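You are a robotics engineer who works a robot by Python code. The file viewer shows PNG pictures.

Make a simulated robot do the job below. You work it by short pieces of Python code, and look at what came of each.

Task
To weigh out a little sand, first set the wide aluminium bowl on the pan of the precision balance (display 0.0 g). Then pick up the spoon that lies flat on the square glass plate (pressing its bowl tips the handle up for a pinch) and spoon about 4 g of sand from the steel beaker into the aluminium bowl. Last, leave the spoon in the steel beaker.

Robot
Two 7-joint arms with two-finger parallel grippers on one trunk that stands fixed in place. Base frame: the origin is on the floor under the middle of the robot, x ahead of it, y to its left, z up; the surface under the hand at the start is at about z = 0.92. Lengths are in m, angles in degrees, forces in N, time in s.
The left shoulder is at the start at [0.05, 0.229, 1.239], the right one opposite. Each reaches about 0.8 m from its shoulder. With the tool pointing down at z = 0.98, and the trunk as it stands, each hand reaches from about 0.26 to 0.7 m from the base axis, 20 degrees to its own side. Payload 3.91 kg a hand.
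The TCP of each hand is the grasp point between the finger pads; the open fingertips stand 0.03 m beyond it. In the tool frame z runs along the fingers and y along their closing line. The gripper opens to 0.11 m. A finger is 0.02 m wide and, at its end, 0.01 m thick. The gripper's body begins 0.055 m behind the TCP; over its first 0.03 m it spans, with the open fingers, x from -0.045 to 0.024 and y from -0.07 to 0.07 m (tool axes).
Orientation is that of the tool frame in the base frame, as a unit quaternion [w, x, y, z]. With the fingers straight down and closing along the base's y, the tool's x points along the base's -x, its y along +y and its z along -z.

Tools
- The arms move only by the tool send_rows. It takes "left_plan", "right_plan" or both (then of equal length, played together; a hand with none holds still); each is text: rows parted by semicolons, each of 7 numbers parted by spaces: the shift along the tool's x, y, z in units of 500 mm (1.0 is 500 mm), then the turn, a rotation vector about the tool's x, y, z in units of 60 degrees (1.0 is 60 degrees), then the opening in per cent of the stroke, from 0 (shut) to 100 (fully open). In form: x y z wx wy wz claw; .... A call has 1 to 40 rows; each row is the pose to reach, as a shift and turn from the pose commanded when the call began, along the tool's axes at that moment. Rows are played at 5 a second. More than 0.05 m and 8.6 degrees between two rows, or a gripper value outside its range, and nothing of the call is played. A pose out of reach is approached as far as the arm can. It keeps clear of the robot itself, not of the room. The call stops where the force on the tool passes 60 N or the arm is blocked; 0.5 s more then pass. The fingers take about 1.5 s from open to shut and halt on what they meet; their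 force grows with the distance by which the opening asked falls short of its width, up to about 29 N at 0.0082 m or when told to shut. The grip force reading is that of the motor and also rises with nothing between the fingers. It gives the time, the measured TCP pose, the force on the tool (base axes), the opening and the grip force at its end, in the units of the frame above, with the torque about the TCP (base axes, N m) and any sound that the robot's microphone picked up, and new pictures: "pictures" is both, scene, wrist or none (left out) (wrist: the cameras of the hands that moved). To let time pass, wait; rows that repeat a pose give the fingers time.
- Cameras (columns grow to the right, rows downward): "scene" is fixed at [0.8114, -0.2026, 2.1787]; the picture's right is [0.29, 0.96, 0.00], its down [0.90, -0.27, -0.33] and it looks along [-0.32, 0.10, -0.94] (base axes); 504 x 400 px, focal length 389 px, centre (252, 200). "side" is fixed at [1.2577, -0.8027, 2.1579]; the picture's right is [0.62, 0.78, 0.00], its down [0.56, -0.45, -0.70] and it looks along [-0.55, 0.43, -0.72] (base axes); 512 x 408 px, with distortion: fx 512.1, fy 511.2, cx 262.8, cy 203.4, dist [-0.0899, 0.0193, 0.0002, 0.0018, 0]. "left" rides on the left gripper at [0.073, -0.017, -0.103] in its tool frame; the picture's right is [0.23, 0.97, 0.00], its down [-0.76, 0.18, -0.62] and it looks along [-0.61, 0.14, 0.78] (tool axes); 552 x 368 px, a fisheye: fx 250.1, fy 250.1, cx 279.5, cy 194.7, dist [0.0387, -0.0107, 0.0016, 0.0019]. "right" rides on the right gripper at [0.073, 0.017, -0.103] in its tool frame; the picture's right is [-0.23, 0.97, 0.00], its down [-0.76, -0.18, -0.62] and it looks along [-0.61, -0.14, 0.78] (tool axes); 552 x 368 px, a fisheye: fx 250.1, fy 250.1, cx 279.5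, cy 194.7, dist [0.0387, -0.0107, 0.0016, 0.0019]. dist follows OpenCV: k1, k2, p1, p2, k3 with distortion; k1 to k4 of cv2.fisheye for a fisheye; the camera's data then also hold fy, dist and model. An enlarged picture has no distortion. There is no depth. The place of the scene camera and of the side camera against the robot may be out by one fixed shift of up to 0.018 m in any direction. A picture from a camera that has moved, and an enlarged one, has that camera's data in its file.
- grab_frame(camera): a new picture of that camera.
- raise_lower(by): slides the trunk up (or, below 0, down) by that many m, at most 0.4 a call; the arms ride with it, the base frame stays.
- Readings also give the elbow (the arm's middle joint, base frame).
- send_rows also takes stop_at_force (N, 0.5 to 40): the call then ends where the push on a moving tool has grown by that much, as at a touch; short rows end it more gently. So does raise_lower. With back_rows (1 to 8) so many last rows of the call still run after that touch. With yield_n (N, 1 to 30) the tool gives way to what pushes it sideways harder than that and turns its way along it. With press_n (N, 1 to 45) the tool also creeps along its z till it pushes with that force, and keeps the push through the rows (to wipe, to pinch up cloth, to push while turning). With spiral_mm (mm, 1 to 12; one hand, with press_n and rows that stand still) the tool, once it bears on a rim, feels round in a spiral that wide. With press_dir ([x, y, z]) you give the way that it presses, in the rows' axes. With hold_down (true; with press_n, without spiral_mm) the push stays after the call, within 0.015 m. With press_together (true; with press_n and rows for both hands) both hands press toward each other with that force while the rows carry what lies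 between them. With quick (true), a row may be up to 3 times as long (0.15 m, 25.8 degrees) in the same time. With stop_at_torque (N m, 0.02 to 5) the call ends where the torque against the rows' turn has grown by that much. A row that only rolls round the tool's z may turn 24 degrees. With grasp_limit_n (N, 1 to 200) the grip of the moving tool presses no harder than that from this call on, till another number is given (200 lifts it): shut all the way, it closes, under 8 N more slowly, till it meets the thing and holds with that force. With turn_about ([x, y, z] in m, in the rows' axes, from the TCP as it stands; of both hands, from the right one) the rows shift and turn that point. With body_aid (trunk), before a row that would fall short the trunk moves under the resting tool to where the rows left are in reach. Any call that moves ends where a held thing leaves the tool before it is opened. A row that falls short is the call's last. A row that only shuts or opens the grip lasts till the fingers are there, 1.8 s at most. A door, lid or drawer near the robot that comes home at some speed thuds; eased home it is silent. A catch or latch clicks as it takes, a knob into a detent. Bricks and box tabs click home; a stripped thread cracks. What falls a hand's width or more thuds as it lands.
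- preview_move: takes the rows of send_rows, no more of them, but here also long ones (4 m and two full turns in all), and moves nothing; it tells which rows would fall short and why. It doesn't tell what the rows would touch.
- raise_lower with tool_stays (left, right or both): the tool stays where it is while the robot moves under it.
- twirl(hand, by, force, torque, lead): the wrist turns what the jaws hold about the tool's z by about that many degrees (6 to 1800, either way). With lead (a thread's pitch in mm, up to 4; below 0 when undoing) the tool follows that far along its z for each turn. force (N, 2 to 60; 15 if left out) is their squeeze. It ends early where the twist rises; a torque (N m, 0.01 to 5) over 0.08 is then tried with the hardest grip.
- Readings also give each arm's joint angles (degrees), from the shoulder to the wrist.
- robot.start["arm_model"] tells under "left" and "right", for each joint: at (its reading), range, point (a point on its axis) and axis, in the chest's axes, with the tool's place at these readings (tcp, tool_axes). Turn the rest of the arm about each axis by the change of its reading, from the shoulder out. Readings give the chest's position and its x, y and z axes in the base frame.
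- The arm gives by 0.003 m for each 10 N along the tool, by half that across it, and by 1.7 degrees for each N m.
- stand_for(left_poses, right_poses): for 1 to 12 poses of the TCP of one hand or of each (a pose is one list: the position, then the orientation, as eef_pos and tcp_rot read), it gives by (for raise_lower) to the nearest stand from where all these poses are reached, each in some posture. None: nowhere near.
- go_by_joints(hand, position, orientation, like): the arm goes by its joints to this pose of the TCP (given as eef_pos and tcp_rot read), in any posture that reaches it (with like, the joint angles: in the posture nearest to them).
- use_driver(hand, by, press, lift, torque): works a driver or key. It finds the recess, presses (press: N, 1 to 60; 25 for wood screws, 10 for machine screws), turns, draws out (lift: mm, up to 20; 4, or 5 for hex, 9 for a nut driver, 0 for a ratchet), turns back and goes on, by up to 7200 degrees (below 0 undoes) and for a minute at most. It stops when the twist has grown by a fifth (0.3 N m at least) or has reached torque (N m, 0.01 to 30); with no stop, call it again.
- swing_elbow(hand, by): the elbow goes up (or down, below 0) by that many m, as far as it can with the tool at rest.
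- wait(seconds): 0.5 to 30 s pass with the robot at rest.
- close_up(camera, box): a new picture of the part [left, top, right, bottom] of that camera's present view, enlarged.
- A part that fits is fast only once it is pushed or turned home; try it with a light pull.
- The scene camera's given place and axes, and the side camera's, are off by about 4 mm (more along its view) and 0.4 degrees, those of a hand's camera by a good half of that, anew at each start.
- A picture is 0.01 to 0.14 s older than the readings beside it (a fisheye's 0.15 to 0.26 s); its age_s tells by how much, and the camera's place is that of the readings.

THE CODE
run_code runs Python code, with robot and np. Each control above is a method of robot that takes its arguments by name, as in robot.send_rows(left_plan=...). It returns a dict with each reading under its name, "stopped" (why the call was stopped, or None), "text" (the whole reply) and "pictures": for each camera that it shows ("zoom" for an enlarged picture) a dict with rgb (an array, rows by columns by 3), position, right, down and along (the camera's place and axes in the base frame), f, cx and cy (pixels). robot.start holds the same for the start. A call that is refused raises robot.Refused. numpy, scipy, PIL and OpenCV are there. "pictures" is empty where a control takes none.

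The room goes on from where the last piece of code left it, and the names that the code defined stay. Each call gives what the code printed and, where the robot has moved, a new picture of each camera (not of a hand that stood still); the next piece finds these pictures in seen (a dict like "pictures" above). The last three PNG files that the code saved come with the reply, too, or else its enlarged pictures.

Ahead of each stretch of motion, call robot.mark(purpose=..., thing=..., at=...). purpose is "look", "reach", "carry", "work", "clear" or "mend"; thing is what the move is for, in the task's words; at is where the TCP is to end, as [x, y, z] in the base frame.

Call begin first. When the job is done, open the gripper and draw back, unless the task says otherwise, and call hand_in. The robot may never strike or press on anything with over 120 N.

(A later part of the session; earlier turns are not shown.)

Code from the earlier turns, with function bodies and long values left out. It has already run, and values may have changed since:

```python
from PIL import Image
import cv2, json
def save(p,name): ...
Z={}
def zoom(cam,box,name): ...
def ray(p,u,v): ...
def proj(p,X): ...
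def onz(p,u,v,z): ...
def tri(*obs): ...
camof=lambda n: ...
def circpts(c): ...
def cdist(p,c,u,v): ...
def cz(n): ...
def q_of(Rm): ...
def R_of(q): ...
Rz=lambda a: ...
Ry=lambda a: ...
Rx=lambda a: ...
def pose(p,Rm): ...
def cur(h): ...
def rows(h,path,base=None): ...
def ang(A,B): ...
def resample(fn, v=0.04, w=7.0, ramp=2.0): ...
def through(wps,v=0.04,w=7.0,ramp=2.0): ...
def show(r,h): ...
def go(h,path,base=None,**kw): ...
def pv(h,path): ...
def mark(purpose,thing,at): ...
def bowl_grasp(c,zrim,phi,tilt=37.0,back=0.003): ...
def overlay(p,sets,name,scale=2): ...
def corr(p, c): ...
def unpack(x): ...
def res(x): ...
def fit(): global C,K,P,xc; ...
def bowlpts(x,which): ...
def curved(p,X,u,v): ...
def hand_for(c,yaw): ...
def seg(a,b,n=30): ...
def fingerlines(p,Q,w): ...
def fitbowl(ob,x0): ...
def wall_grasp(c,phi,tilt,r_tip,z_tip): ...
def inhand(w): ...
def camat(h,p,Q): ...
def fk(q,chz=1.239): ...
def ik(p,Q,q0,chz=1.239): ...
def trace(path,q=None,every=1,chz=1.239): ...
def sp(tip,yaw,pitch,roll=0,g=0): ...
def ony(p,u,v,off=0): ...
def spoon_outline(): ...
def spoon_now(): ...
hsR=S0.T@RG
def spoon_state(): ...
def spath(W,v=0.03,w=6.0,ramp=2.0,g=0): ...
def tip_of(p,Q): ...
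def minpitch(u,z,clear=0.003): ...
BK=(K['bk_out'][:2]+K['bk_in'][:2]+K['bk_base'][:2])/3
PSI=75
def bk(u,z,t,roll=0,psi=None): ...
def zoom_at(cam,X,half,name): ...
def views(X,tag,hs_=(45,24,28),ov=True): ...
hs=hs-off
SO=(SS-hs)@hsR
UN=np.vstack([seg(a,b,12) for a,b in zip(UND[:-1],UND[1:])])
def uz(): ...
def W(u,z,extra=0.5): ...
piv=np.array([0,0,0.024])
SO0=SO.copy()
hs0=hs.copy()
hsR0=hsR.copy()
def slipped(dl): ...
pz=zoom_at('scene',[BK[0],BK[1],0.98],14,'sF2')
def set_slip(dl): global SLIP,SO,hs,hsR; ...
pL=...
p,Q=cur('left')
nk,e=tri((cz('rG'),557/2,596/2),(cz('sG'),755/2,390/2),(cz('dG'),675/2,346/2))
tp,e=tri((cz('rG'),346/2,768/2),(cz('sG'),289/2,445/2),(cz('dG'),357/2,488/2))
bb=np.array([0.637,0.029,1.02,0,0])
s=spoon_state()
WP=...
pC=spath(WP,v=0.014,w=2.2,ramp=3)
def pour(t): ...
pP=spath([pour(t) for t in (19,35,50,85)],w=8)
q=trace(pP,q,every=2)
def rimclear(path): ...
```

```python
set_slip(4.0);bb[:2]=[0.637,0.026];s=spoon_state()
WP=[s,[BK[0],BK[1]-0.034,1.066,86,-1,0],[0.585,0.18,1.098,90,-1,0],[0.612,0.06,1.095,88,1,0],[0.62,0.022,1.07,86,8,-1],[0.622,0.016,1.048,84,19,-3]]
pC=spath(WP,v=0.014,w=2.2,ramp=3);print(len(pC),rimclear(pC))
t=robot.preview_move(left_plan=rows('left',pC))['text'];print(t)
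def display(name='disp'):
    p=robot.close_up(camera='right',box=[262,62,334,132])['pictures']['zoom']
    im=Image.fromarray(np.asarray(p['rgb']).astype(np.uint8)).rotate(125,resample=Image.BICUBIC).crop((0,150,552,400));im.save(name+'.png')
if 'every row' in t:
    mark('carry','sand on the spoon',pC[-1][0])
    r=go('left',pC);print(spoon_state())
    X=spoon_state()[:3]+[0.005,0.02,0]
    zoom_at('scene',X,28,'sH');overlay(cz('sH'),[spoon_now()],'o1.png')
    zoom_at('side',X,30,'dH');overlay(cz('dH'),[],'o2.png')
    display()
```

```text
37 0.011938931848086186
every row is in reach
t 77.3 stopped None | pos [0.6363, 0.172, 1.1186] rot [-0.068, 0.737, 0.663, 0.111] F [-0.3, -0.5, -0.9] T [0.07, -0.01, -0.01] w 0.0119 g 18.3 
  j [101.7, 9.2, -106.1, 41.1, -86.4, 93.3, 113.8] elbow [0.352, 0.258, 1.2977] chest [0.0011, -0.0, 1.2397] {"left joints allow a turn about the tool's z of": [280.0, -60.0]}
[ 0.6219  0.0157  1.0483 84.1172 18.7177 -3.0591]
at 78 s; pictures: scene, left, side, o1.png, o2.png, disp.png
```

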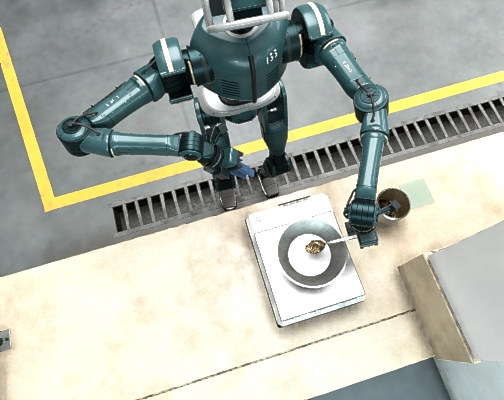

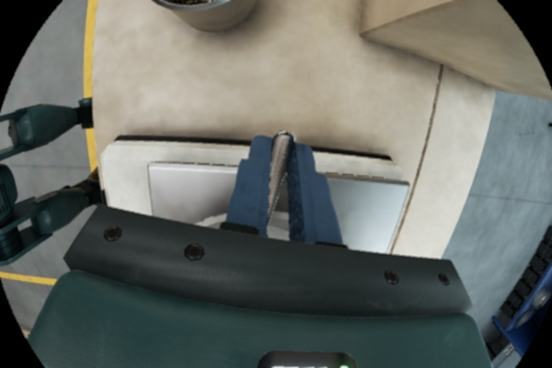

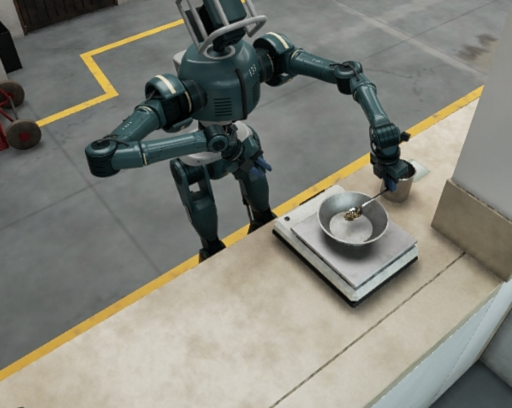

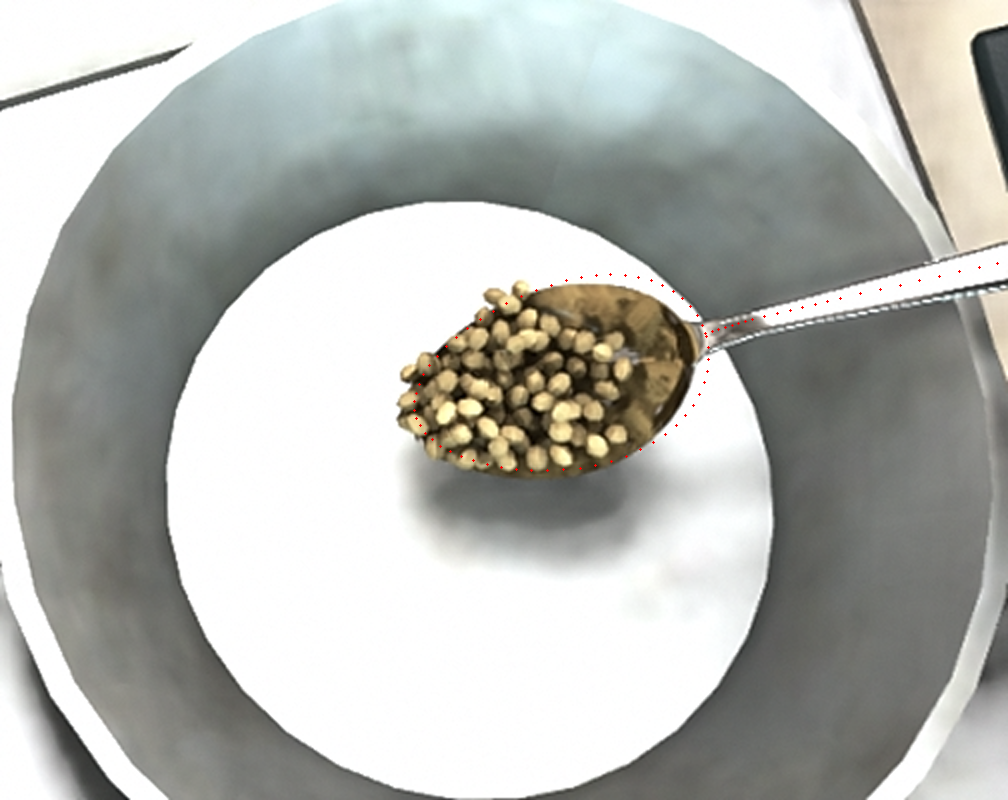

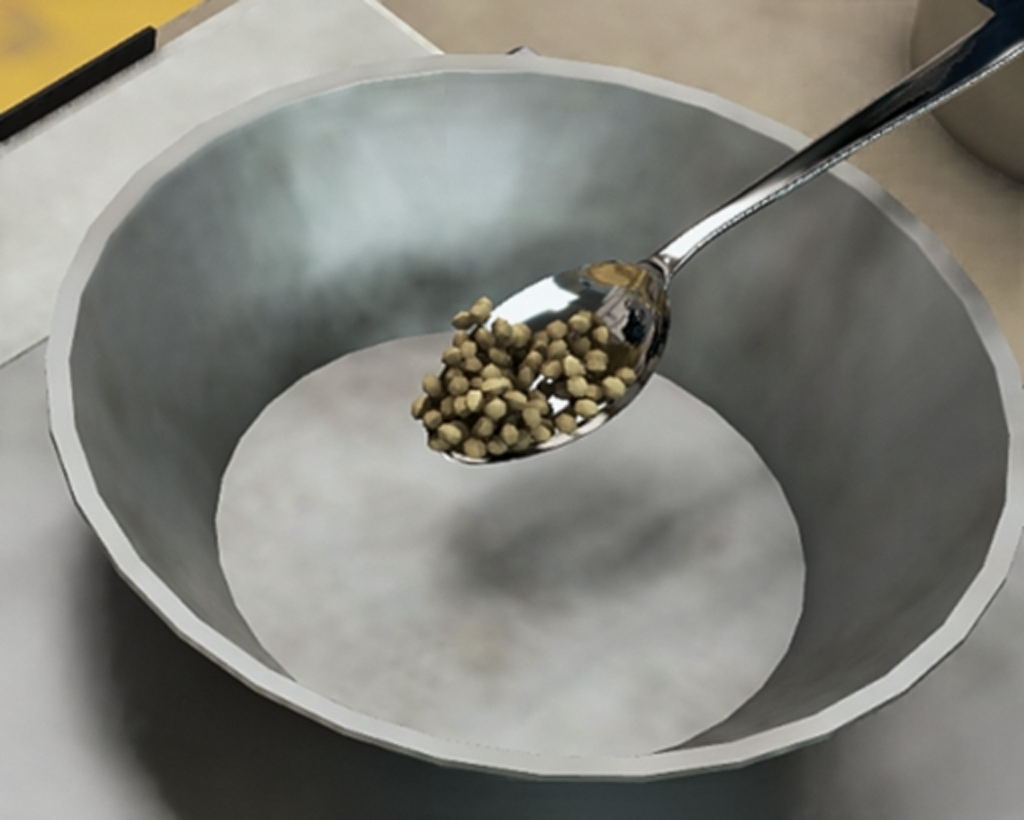

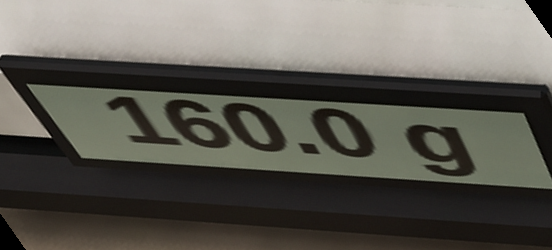

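```python
def pour(t):
    return [np.interp(t,[19,45,85],[0.622,0.624,0.626]),np.interp(t,[19,45,85],[0.016,0.026,0.04]),np.interp(t,[19,35,85],[1.048,1.043,1.042]),np.interp(t,[19,50,85],[84,72,60]),t,np.interp(t,[19,50,85],[-3,-8,-22])]
def tilt_to(t,w=1.6,hold=2):
    s=spoon_state();ts=np.linspace(s[4],t,4)[1:]
    pa=spath([s]+[pour(a) for a in ts],v=0.01,w=w,ramp=1);pa+=[pa[-1]]*hold
    mark('work','sand into the aluminium bowl',pa[-1][0])
    r=go('left',pa);print(spoon_state());look()
def look():
    X=np.array([0.633,0.028,1.035])
    a=zoom_at('scene',X,28,'sH')['rgb'];b=zoom_at('side',X,30,'dH')['rgb']
    overlay(cz('sH'),[],'o1.png');overlay(cz('dH'),[],'o2.png')
    display()
tilt_to(32)
```

```text
t 80.2 stopped None | pos [0.6469, 0.1557, 1.1492] rot [-0.125, 0.756, 0.607, 0.211] F [0.2, 0.2, -1.1] T [0.04, -0.01, 0.0] w 0.0119 g 18.3 
  j [104.3, 1.3, -111.1, 36.6, -92.9, 95.3, 108.8] elbow [0.3516, 0.2175, 1.3128] chest [0.0011, 0.0002, 1.2397] {'left_mean force': [-0.31, 0.09, -0.52], 'right_mean force': [-0.04, -0.21, -0.3], "left joints allow a turn about the tool's z of": [280.0, -60.0]}
[ 0.6219  0.0216  1.0445 78.5321 32.0961 -4.6539]
at 80 s; pictures: scene, left, side, o1.png, o2.png, disp.png
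```

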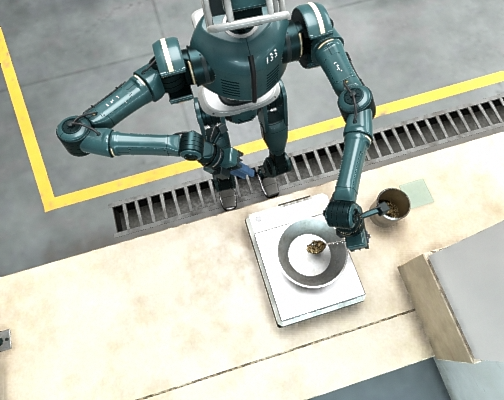

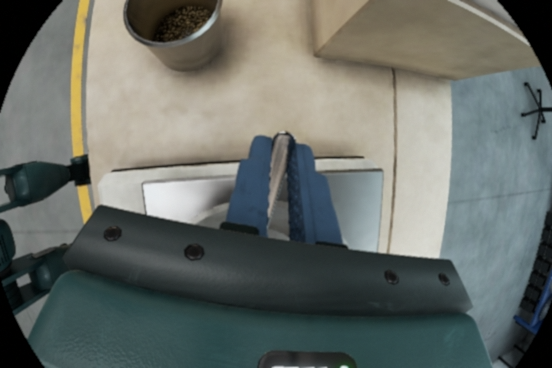

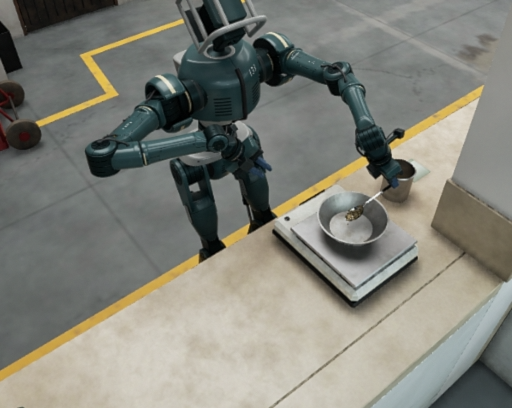

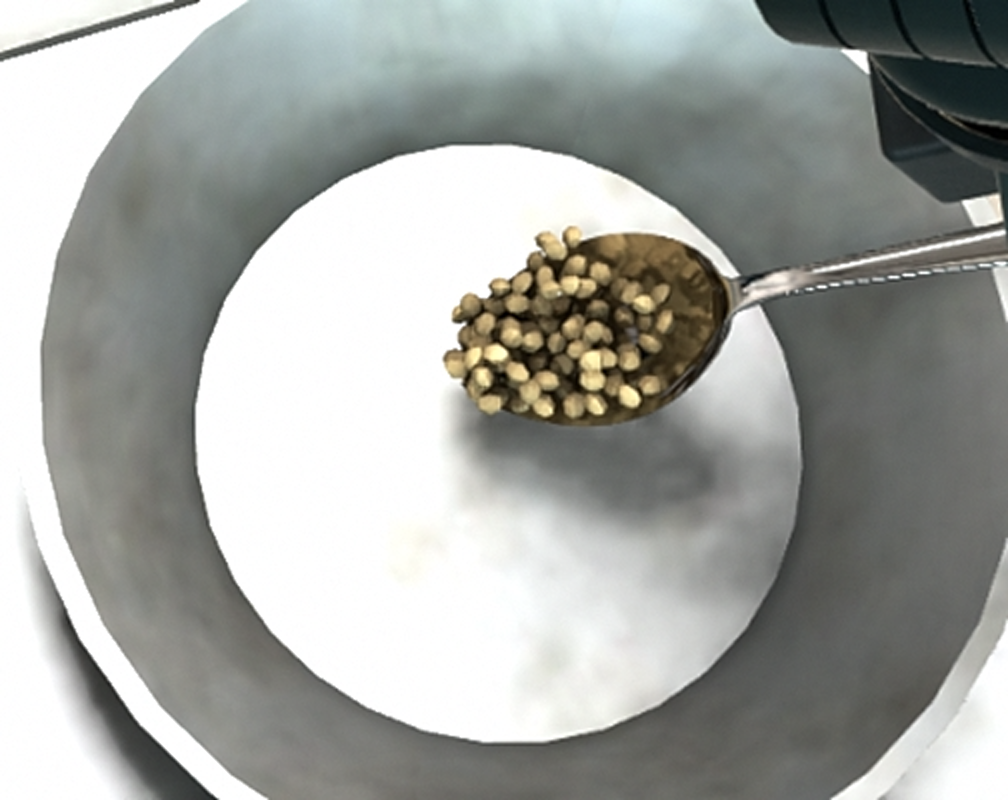

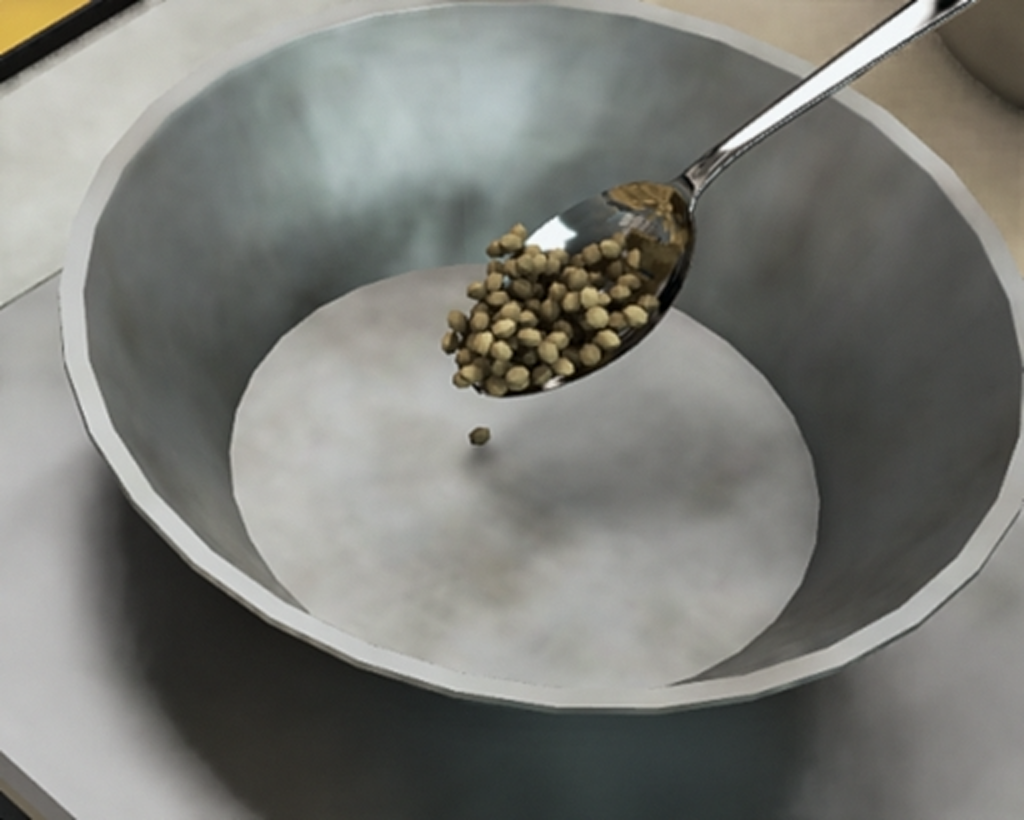

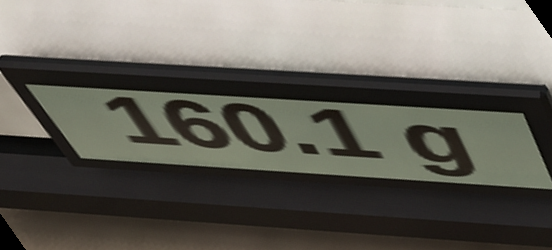

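```python
tilt_to(40,w=1.3)
```

```text
t 82.6 stopped None | pos [0.6505, 0.1416, 1.1658] rot [-0.149, 0.758, 0.571, 0.277] F [-0.1, 0.5, -0.9] T [0.04, 0.0, 0.04] w 0.0119 g 18.0 
  j [106.0, -1.9, -114.1, 38.0, -97.0, 95.3, 108.9] elbow [0.3499, 0.2018, 1.3162] chest [0.0011, 0.0002, 1.2397] {'left_mean force': [0.13, 0.17, -0.54], 'right_mean force': [-0.12, -0.17, -0.1], "left joints allow a turn about the tool's z of": [280.0, -60.0]}
[ 0.6245  0.024   1.043  76.1847 40.1978 -6.8288]
at 83 s; pictures: scene, left, side, o1.png, o2.png, disp.png
```

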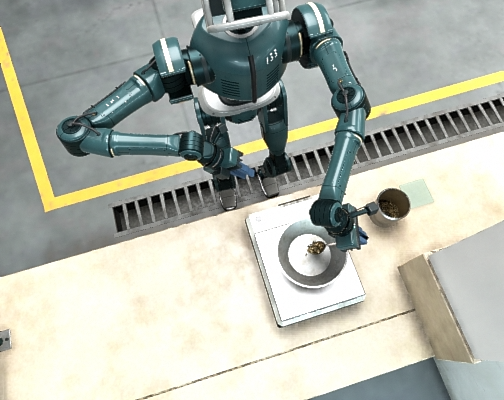

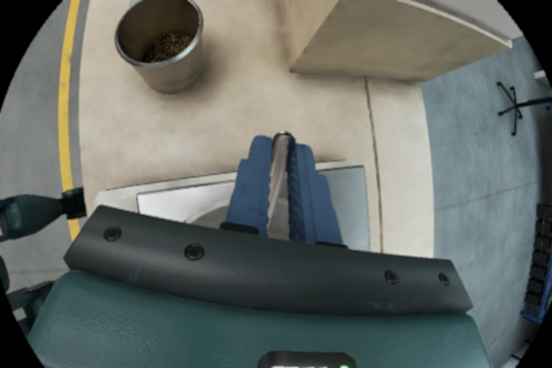

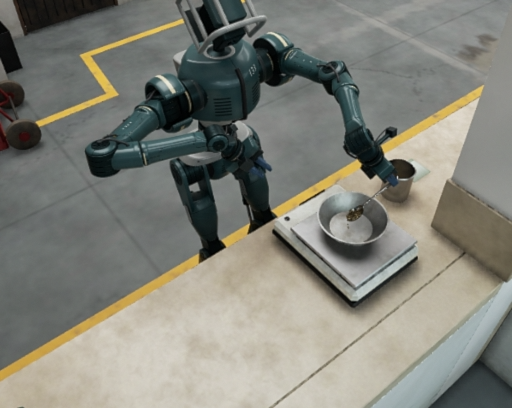

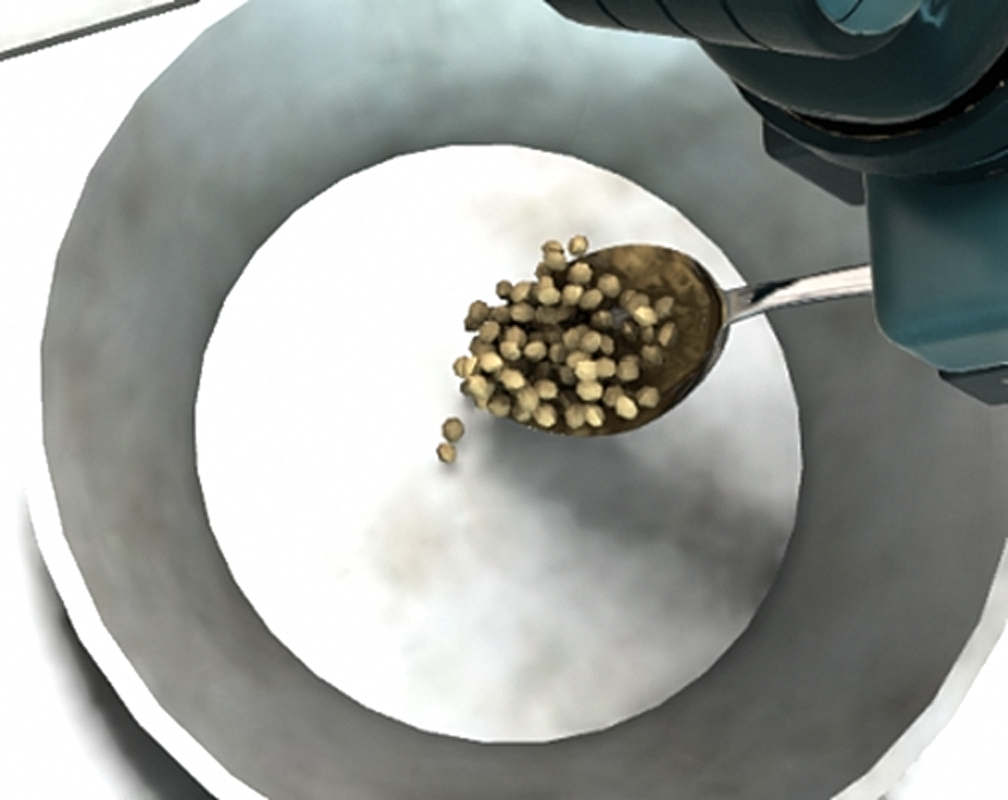

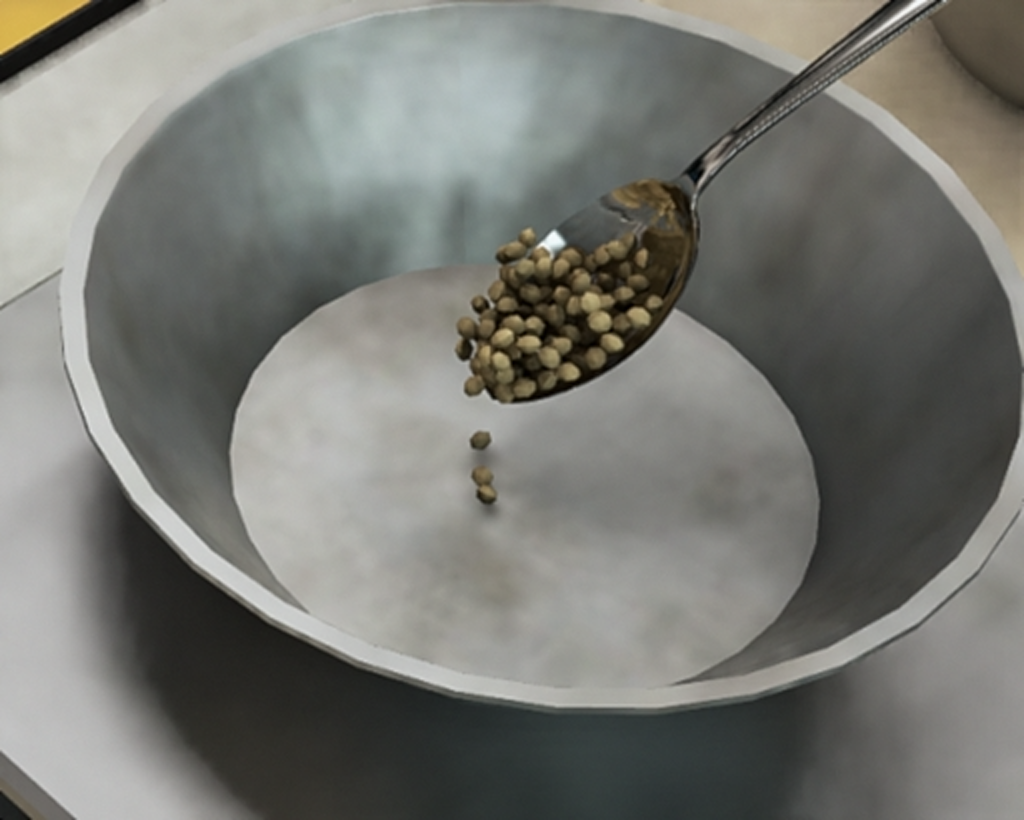

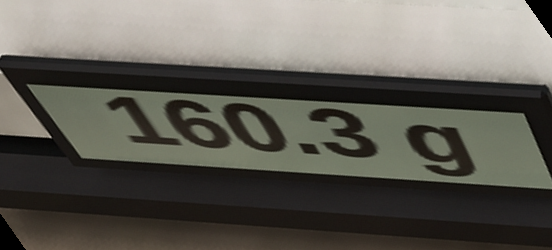

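```python
def look():
    X=np.array([0.633,0.028,1.035])
    a=zoom_at('scene',X,24,'sH')['rgb'];b=zoom_at('side',X,24,'dH')['rgb']
    Image.fromarray(np.hstack([a,b[:400]]).astype(np.uint8)).save('o1.png')
    display()
tilt_to(45,w=1.0)
```

```text
t 84.8 stopped None | pos [0.6534, 0.1312, 1.1745] rot [-0.165, 0.761, 0.545, 0.31] F [-0.8, 0.1, -0.2] T [0.03, -0.01, 0.0] w 0.0119 g 18.9 
  j [106.6, -4.2, -115.8, 37.6, -99.2, 95.4, 107.4] elbow [0.3473, 0.1906, 1.3194] chest [0.0012, 0.0001, 1.2397] {'left_mean force': [-0.09, 0.57, -0.7], 'right_mean force': [0.11, 0.26, -0.06], "left joints allow a turn about the tool's z of": [280.0, -60.0]}
[ 0.6253  0.0245  1.0426 73.7776 44.7084 -6.9865]
at 85 s; pictures: scene, left, side, o1.png, disp.png
```

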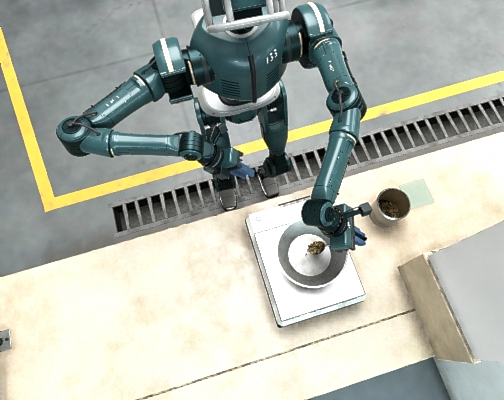

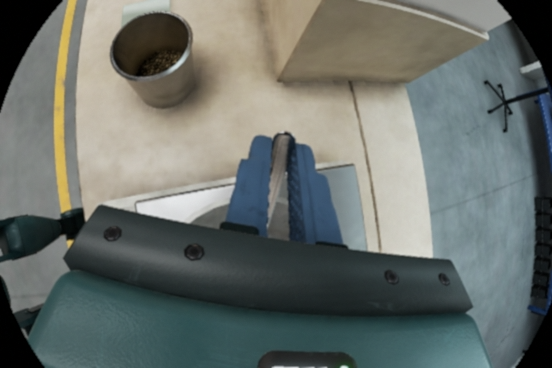

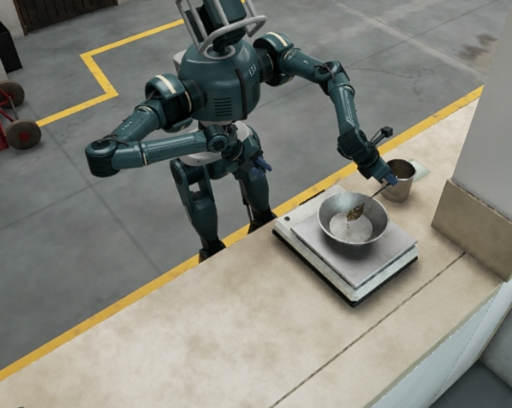

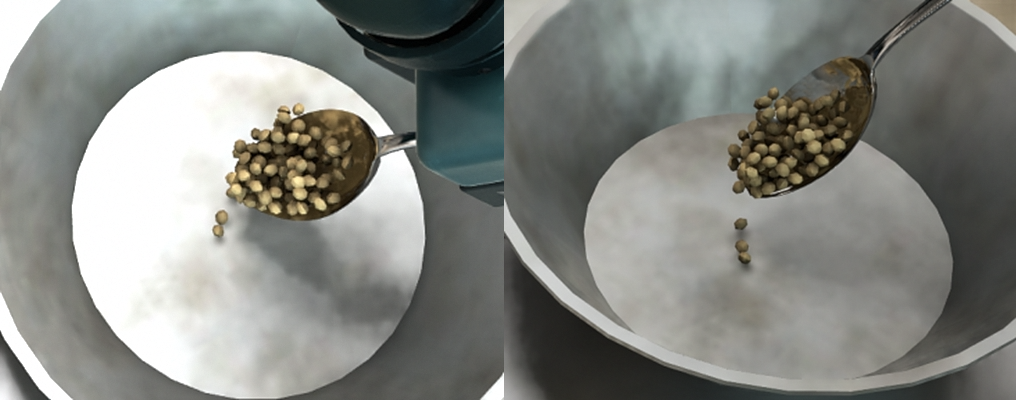

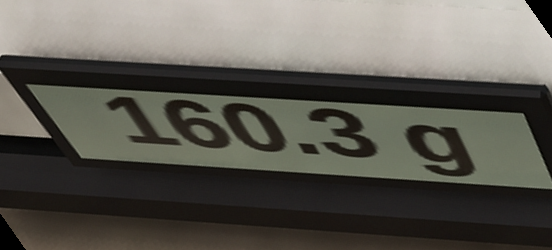

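```python
tilt_to(50,w=1.2)
```

```text
t 86.5 stopped None | pos [0.6487, 0.1235, 1.1844] rot [-0.179, 0.759, 0.518, 0.353] F [0.3, 0.1, -0.8] T [0.09, 0.04, -0.03] w 0.0119 g 17.9 
  j [108.2, -4.8, -117.7, 41.9, -101.8, 95.5, 109.0] elbow [0.3464, 0.1851, 1.3278] chest [0.0012, 0.0001, 1.2397] {'left_mean force': [-0.5, -0.25, -0.76], 'right_mean force': [-0.16, -0.35, -0.03], "left joints allow a turn about the tool's z of": [280.0, -60.0]}
[ 0.622   0.0297  1.0428 72.2045 50.1107 -8.3089]
at 87 s; pictures: scene, left, side, o1.png, disp.png
```

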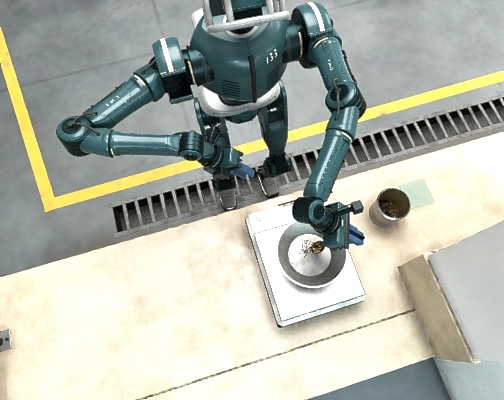

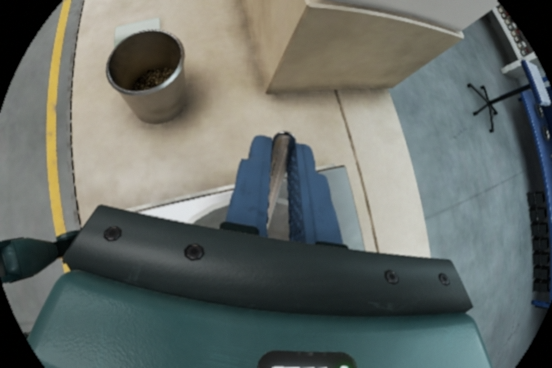

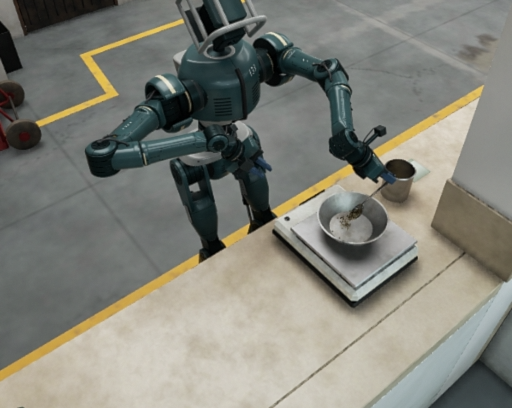

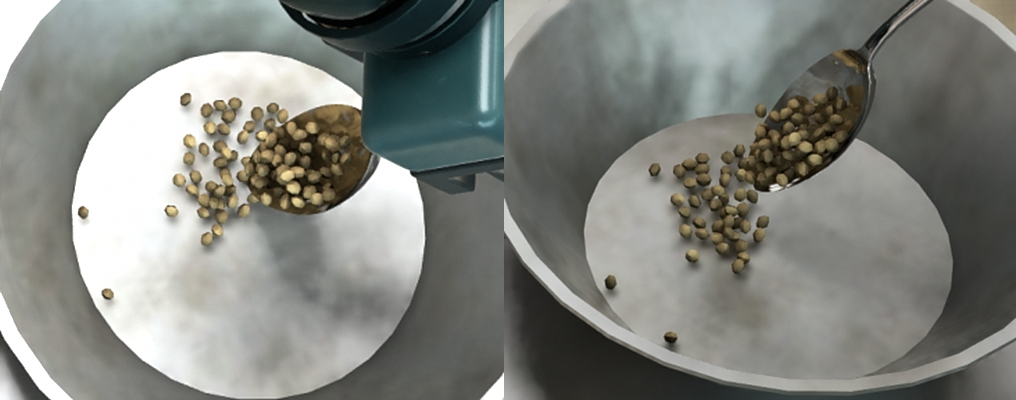

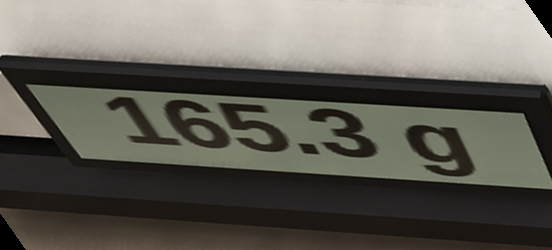

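```python
display('d0')
s=spoon_state()
pa=spath([s,[0.622,0.03,1.05,78,36,-5],[0.618,0.04,1.075,86,10,0],[0.612,0.07,1.096,88,1,0]],v=0.012,w=3,ramp=4)
mark('carry','spare sand on the spoon',pa[-1][0])
r=go('left',pa);print(spoon_state());look()
```

```text
t 91.9 stopped None | pos [0.6179, 0.242, 1.1141] rot [0.014, 0.715, 0.698, -0.021] F [-0.7, 0.0, -0.7] T [0.06, 0.01, 0.04] w 0.0119 g 18.6 
  j [100.8, 25.3, -100.8, 47.9, -75.7, 91.5, 110.5] elbow [0.332, 0.343, 1.29] chest [0.0012, 0.0001, 1.2396] {"left joints allow a turn about the tool's z of": [280.0, -60.0]}
[ 0.6134  0.0712  1.0943 88.2223  1.1502  0.197 ]
at 92 s; pictures: scene, left, side, d0.png, o1.png, disp.png
```

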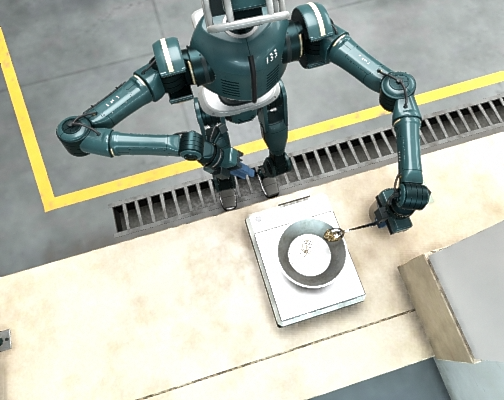

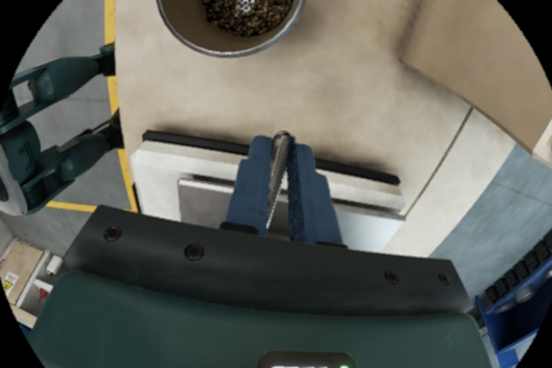

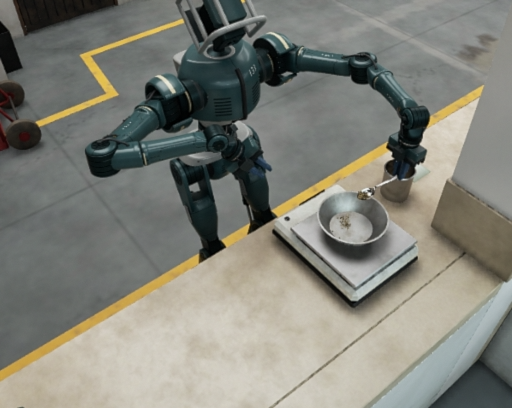

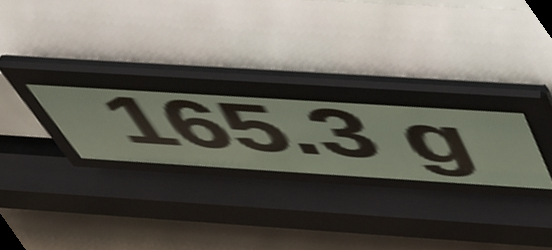

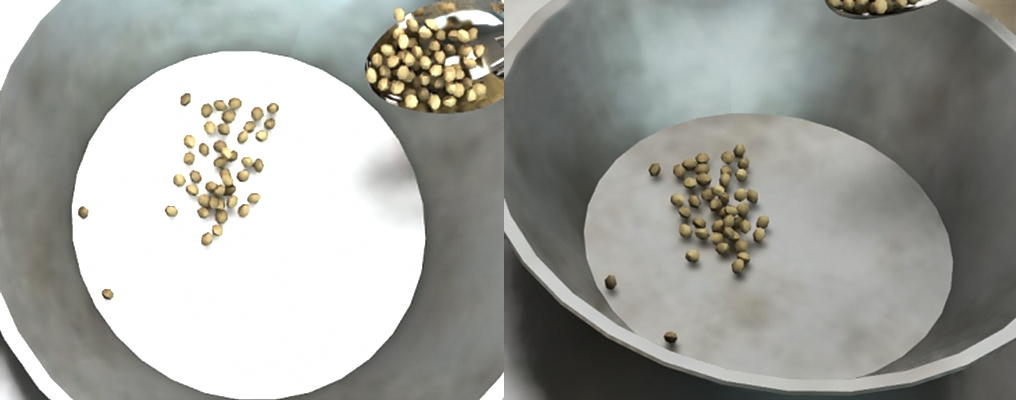

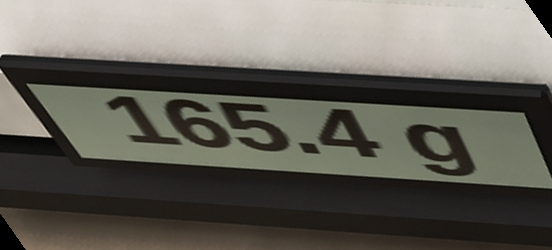

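```python
s=spoon_state()
WP=[s,[0.59,0.18,1.097,90,0,0],bk(-0.03,1.062,6,psi=84),bk(-0.018,1.03,30,psi=72),bk(-0.01,1.016,52,psi=62),bk(0.0,1.014,92,psi=50)]
pa=spath(WP,v=0.017,w=4.4,ramp=3);print(len(pa))
q=trace(pa,every=5)
def bkclear(path):
    m=1
    for p,Q,g in path:
        X=np.vstack([(np.c_[UN[:,0],0*UN[:,0],UN[:,1]]-hs)@hsR,SO])@Q.T+p
        m=min(m,np.hypot(np.maximum(0,np.abs(np.hypot(X[:,0]-BK[0],X[:,1]-BK[1])-0.049)-0.004),np.maximum(0,X[:,2]-1.031)).min())
    return m
print(bkclear(pa),rimclear(pa))
t=robot.preview_move(left_plan=rows('left',pa[:40]))['text'];print(t)
if 'every row' in t and len(pa)<=40 and bkclear(pa)>0.008:
    mark('carry','spare sand on the spoon',pa[-1][0])
    r=go('left',pa);print(spoon_state())
    views([BK[0],BK[1],1.04],'I',hs_=(35,18,22))
```

```text
38
0 [0.617 0.246 1.114] [ 101.   26. -101.   48.  -76.   91.  110.] e0.0 elb [0.33 0.35 1.29] wr [0.619 0.256 1.304] d0.573
5 [0.597 0.315 1.113] [ 102.   36. -101.   54.  -76.   91.  107.] e0.0 elb [0.31 0.4  1.29] wr [0.599 0.328 1.303] d0.561
10 [0.581 0.398 1.109] [ 102.   44. -102.   53.  -78.   92.   98.] e0.0 elb [0.28 0.43 1.28] wr [0.582 0.408 1.299] d0.564
15 [0.581 0.469 1.097] [ 101.   45. -105.   46.  -84.   90.   83.] e0.0 elb [0.28 0.43 1.28] wr [0.58  0.454 1.287] d0.578
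20 [0.599 0.449 1.127] [ 107.   43. -112.   59.  -99.   87.   88.] e0.0 elb [0.28 0.43 1.3 ] wr [0.577 0.374 1.3  ] d0.550
25 [0.603 0.412 1.155] [ 113.   42. -117.   77. -115.   87.   98.] e0.0 elb [0.28 0.42 1.32] wr [0.545 0.293 1.292] d0.502
30 [0.586 0.365 1.18 ] [ 116.   40. -124.   95. -133.   94.  110.] e0.0 elb [0.28 0.42 1.34] wr [0.491 0.221 1.261] d0.442
35 [0.554 0.32  1.186] [ 116.   35. -131.  108. -149.  107.  123.] e0.0 elb [0.29 0.4  1.34] wr [0.435 0.173 1.203] d0.391
37 [0.549 0.314 1.185] [ 116.   34. -132.  109. -152.  109.  124.] e0.0 elb [0.29 0.39 1.34] wr [0.427 0.167 1.191] d0.385
0.022234640275297975 0.016777988976545533
every row is in reach
t 100.0 stopped None | pos [0.5491, 0.3131, 1.1852] rot [-0.292, 0.652, 0.306, 0.629] F [-0.4, -0.4, 0.2] T [-0.03, 0.02, -0.01] w 0.0118 g 18.3 
  j [115.9, 34.1, -132.0, 109.4, -151.7, 109.1, 124.3] elbow [0.2945, 0.3889, 1.3446] chest [0.0011, 0.0001, 1.2394] {"left joints allow a turn about the tool's z of": [300.0, -60.0]}
[   0.5635    0.3294    1.0146 -125.7068   88.166   175.4259]
at 100 s; pictures: scene, left, side, orI.png, osI.png, odI.png
```

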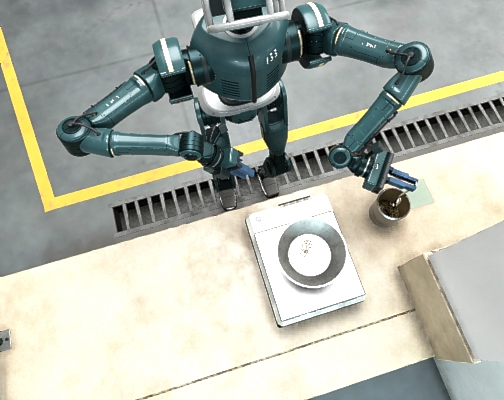

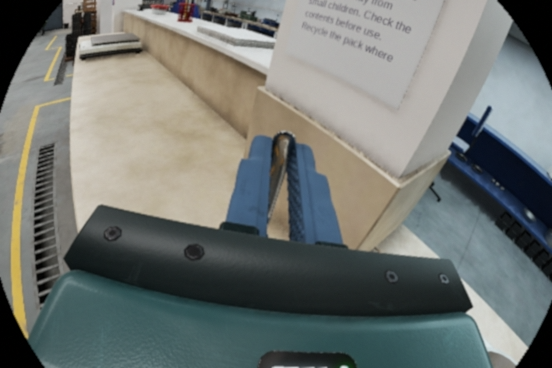

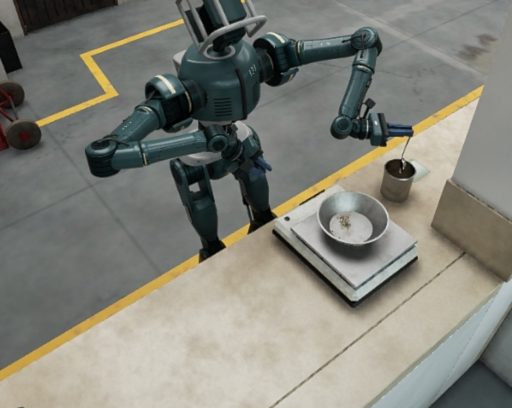

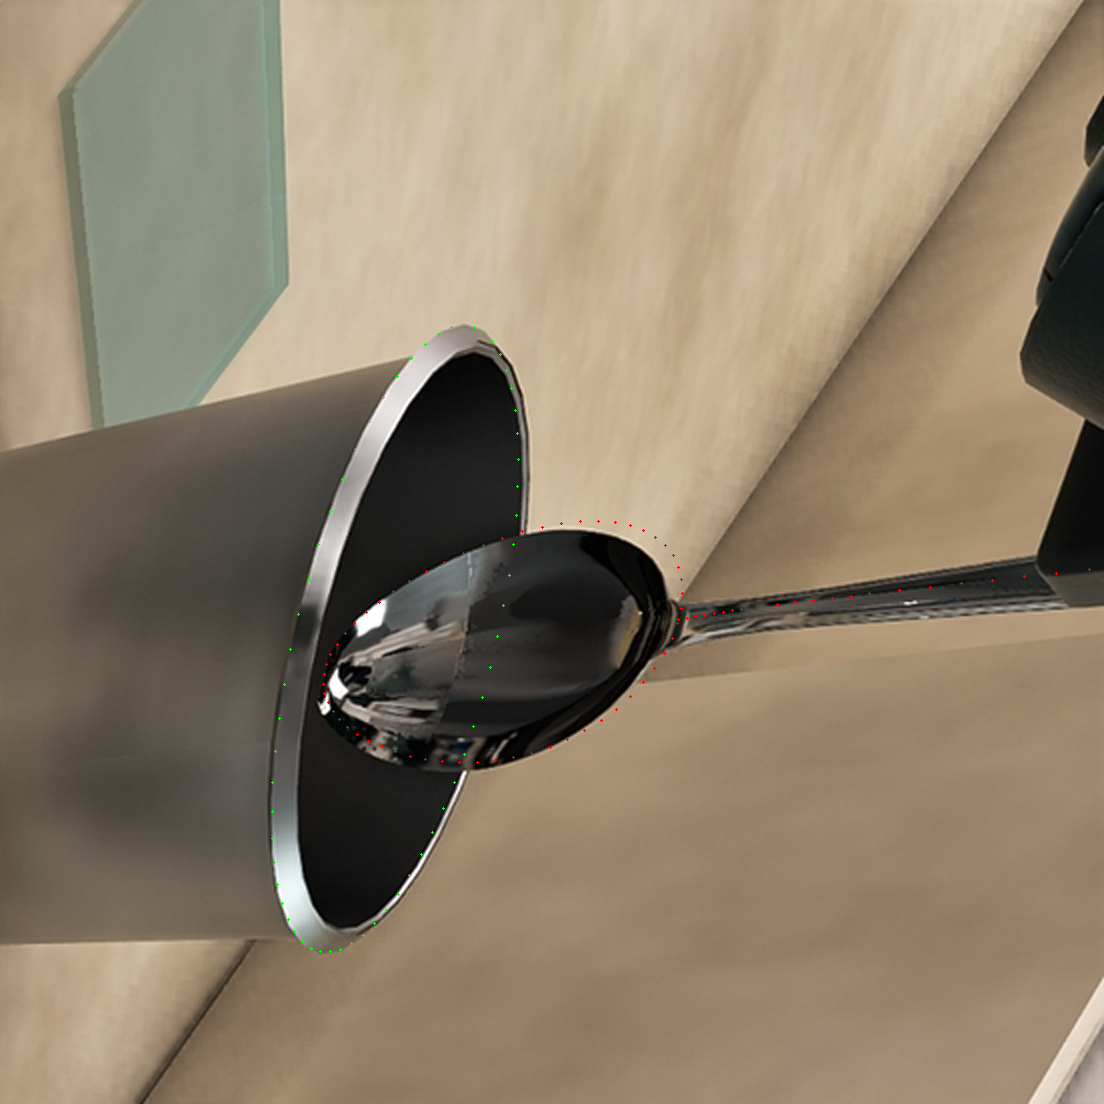

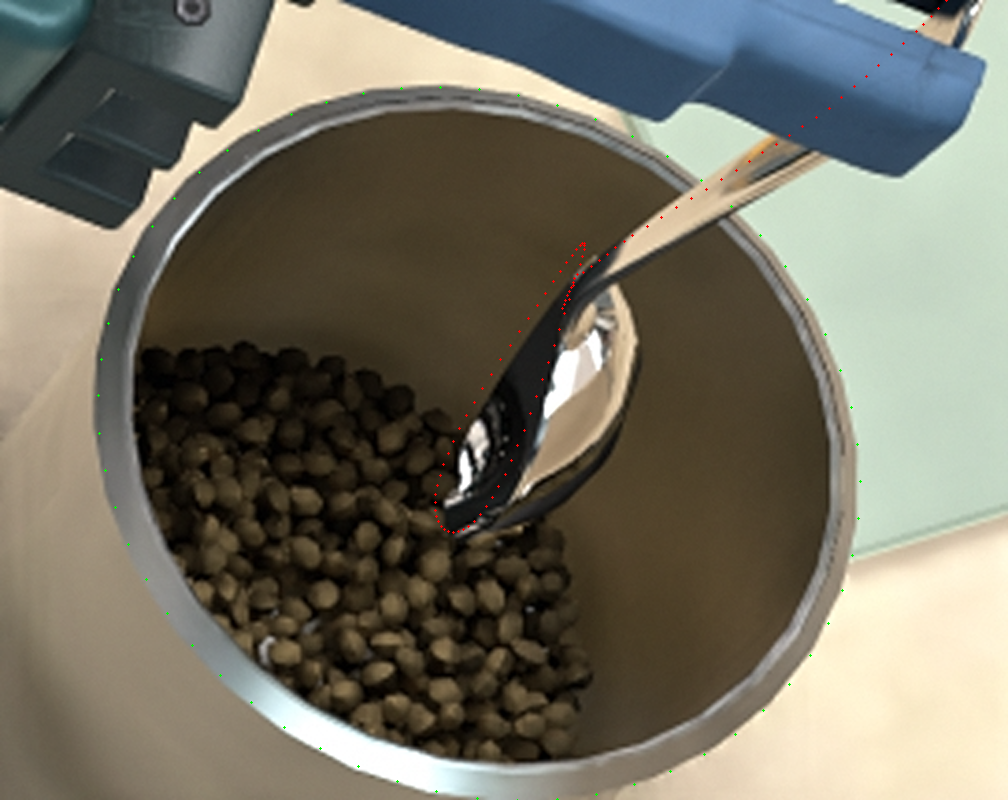

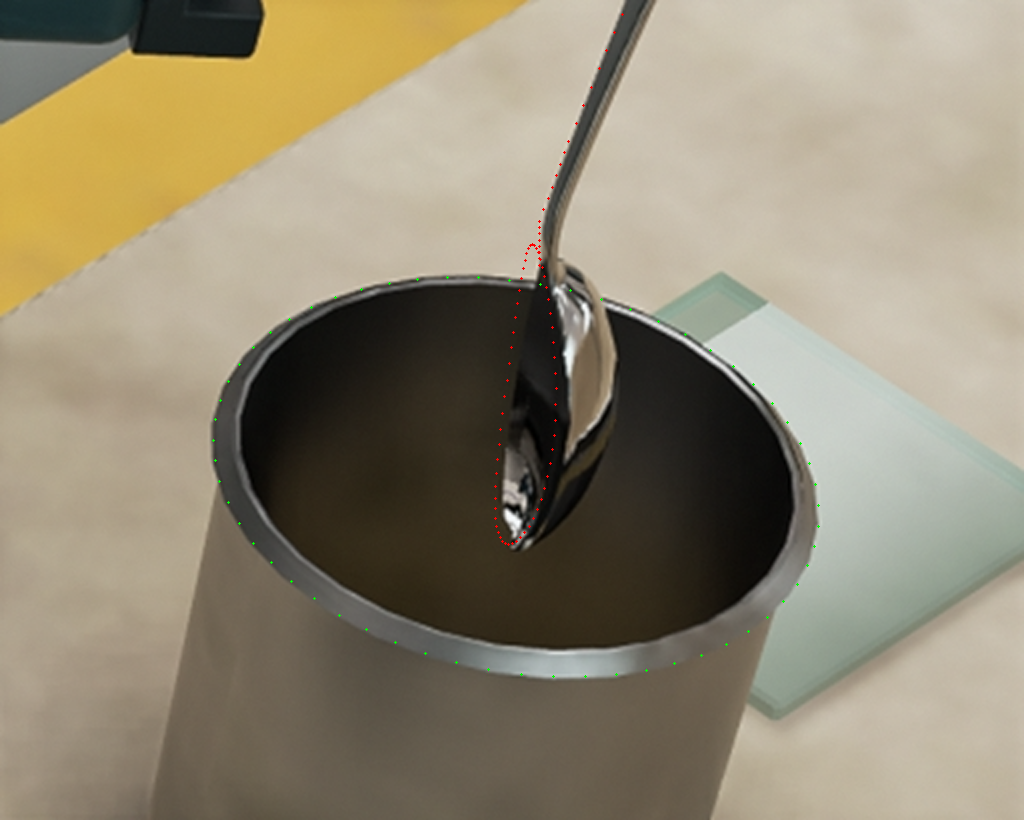

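```python
set_slip(4.3)
def topview(name,z=1.0205,half=0.075,N=900,cam='scene',extra=[]):
    n=cam[0].replace('s','s' if cam=='scene' else 'd')+'T';zoom_at(cam,[bb[0],bb[1],z],27 if cam=='scene' else 28,n)
    g=np.linspace(-half,half,N)
    YY,XX=np.meshgrid(g,g) # rows: +x down, cols: +y right
    uv=proj(cz(n),np.c_[XX.ravel()+bb[0],YY.ravel()+bb[1],np.full(N*N,z)]).astype(np.float32)-0.5
    im=cv2.remap(np.asarray(Z[n]['rgb']).astype(np.uint8),uv[:,0].reshape(N,N),uv[:,1].reshape(N,N),cv2.INTER_CUBIC)
    for k in np.arange(-70,71,10):
        i=int((k/1000+half)/(2*half)*(N-1));cv2.line(im,(i,0),(i,N),(0,160,255),1);cv2.line(im,(0,i),(N,i),(0,160,255),1)
        cv2.putText(im,str(k),(i+2,12),0,0.4,(255,0,0));cv2.putText(im,str(k),(2,i-2),0,0.4,(255,0,0))
    Image.fromarray(im).save(name)
topview('top.png')
zoom('scene',[315,175,425,290],'sp1')
display()
```

```text
sp1 {'position': array([ 0.8114, -0.2026,  2.1787]), 'right': array([0.287 , 0.9579, 0.    ]), 'down': array([ 0.9036, -0.2708, -0.3319]), 'along': array([-0.318 ,  0.0953, -0.9433]), 'f': 1354.6, 'cx': -158.4, 'cy': 87.0, 'age_s': 0.034} (400, 504, 3)
at 100 s; pictures: top.png, sp1.png, disp.png
```

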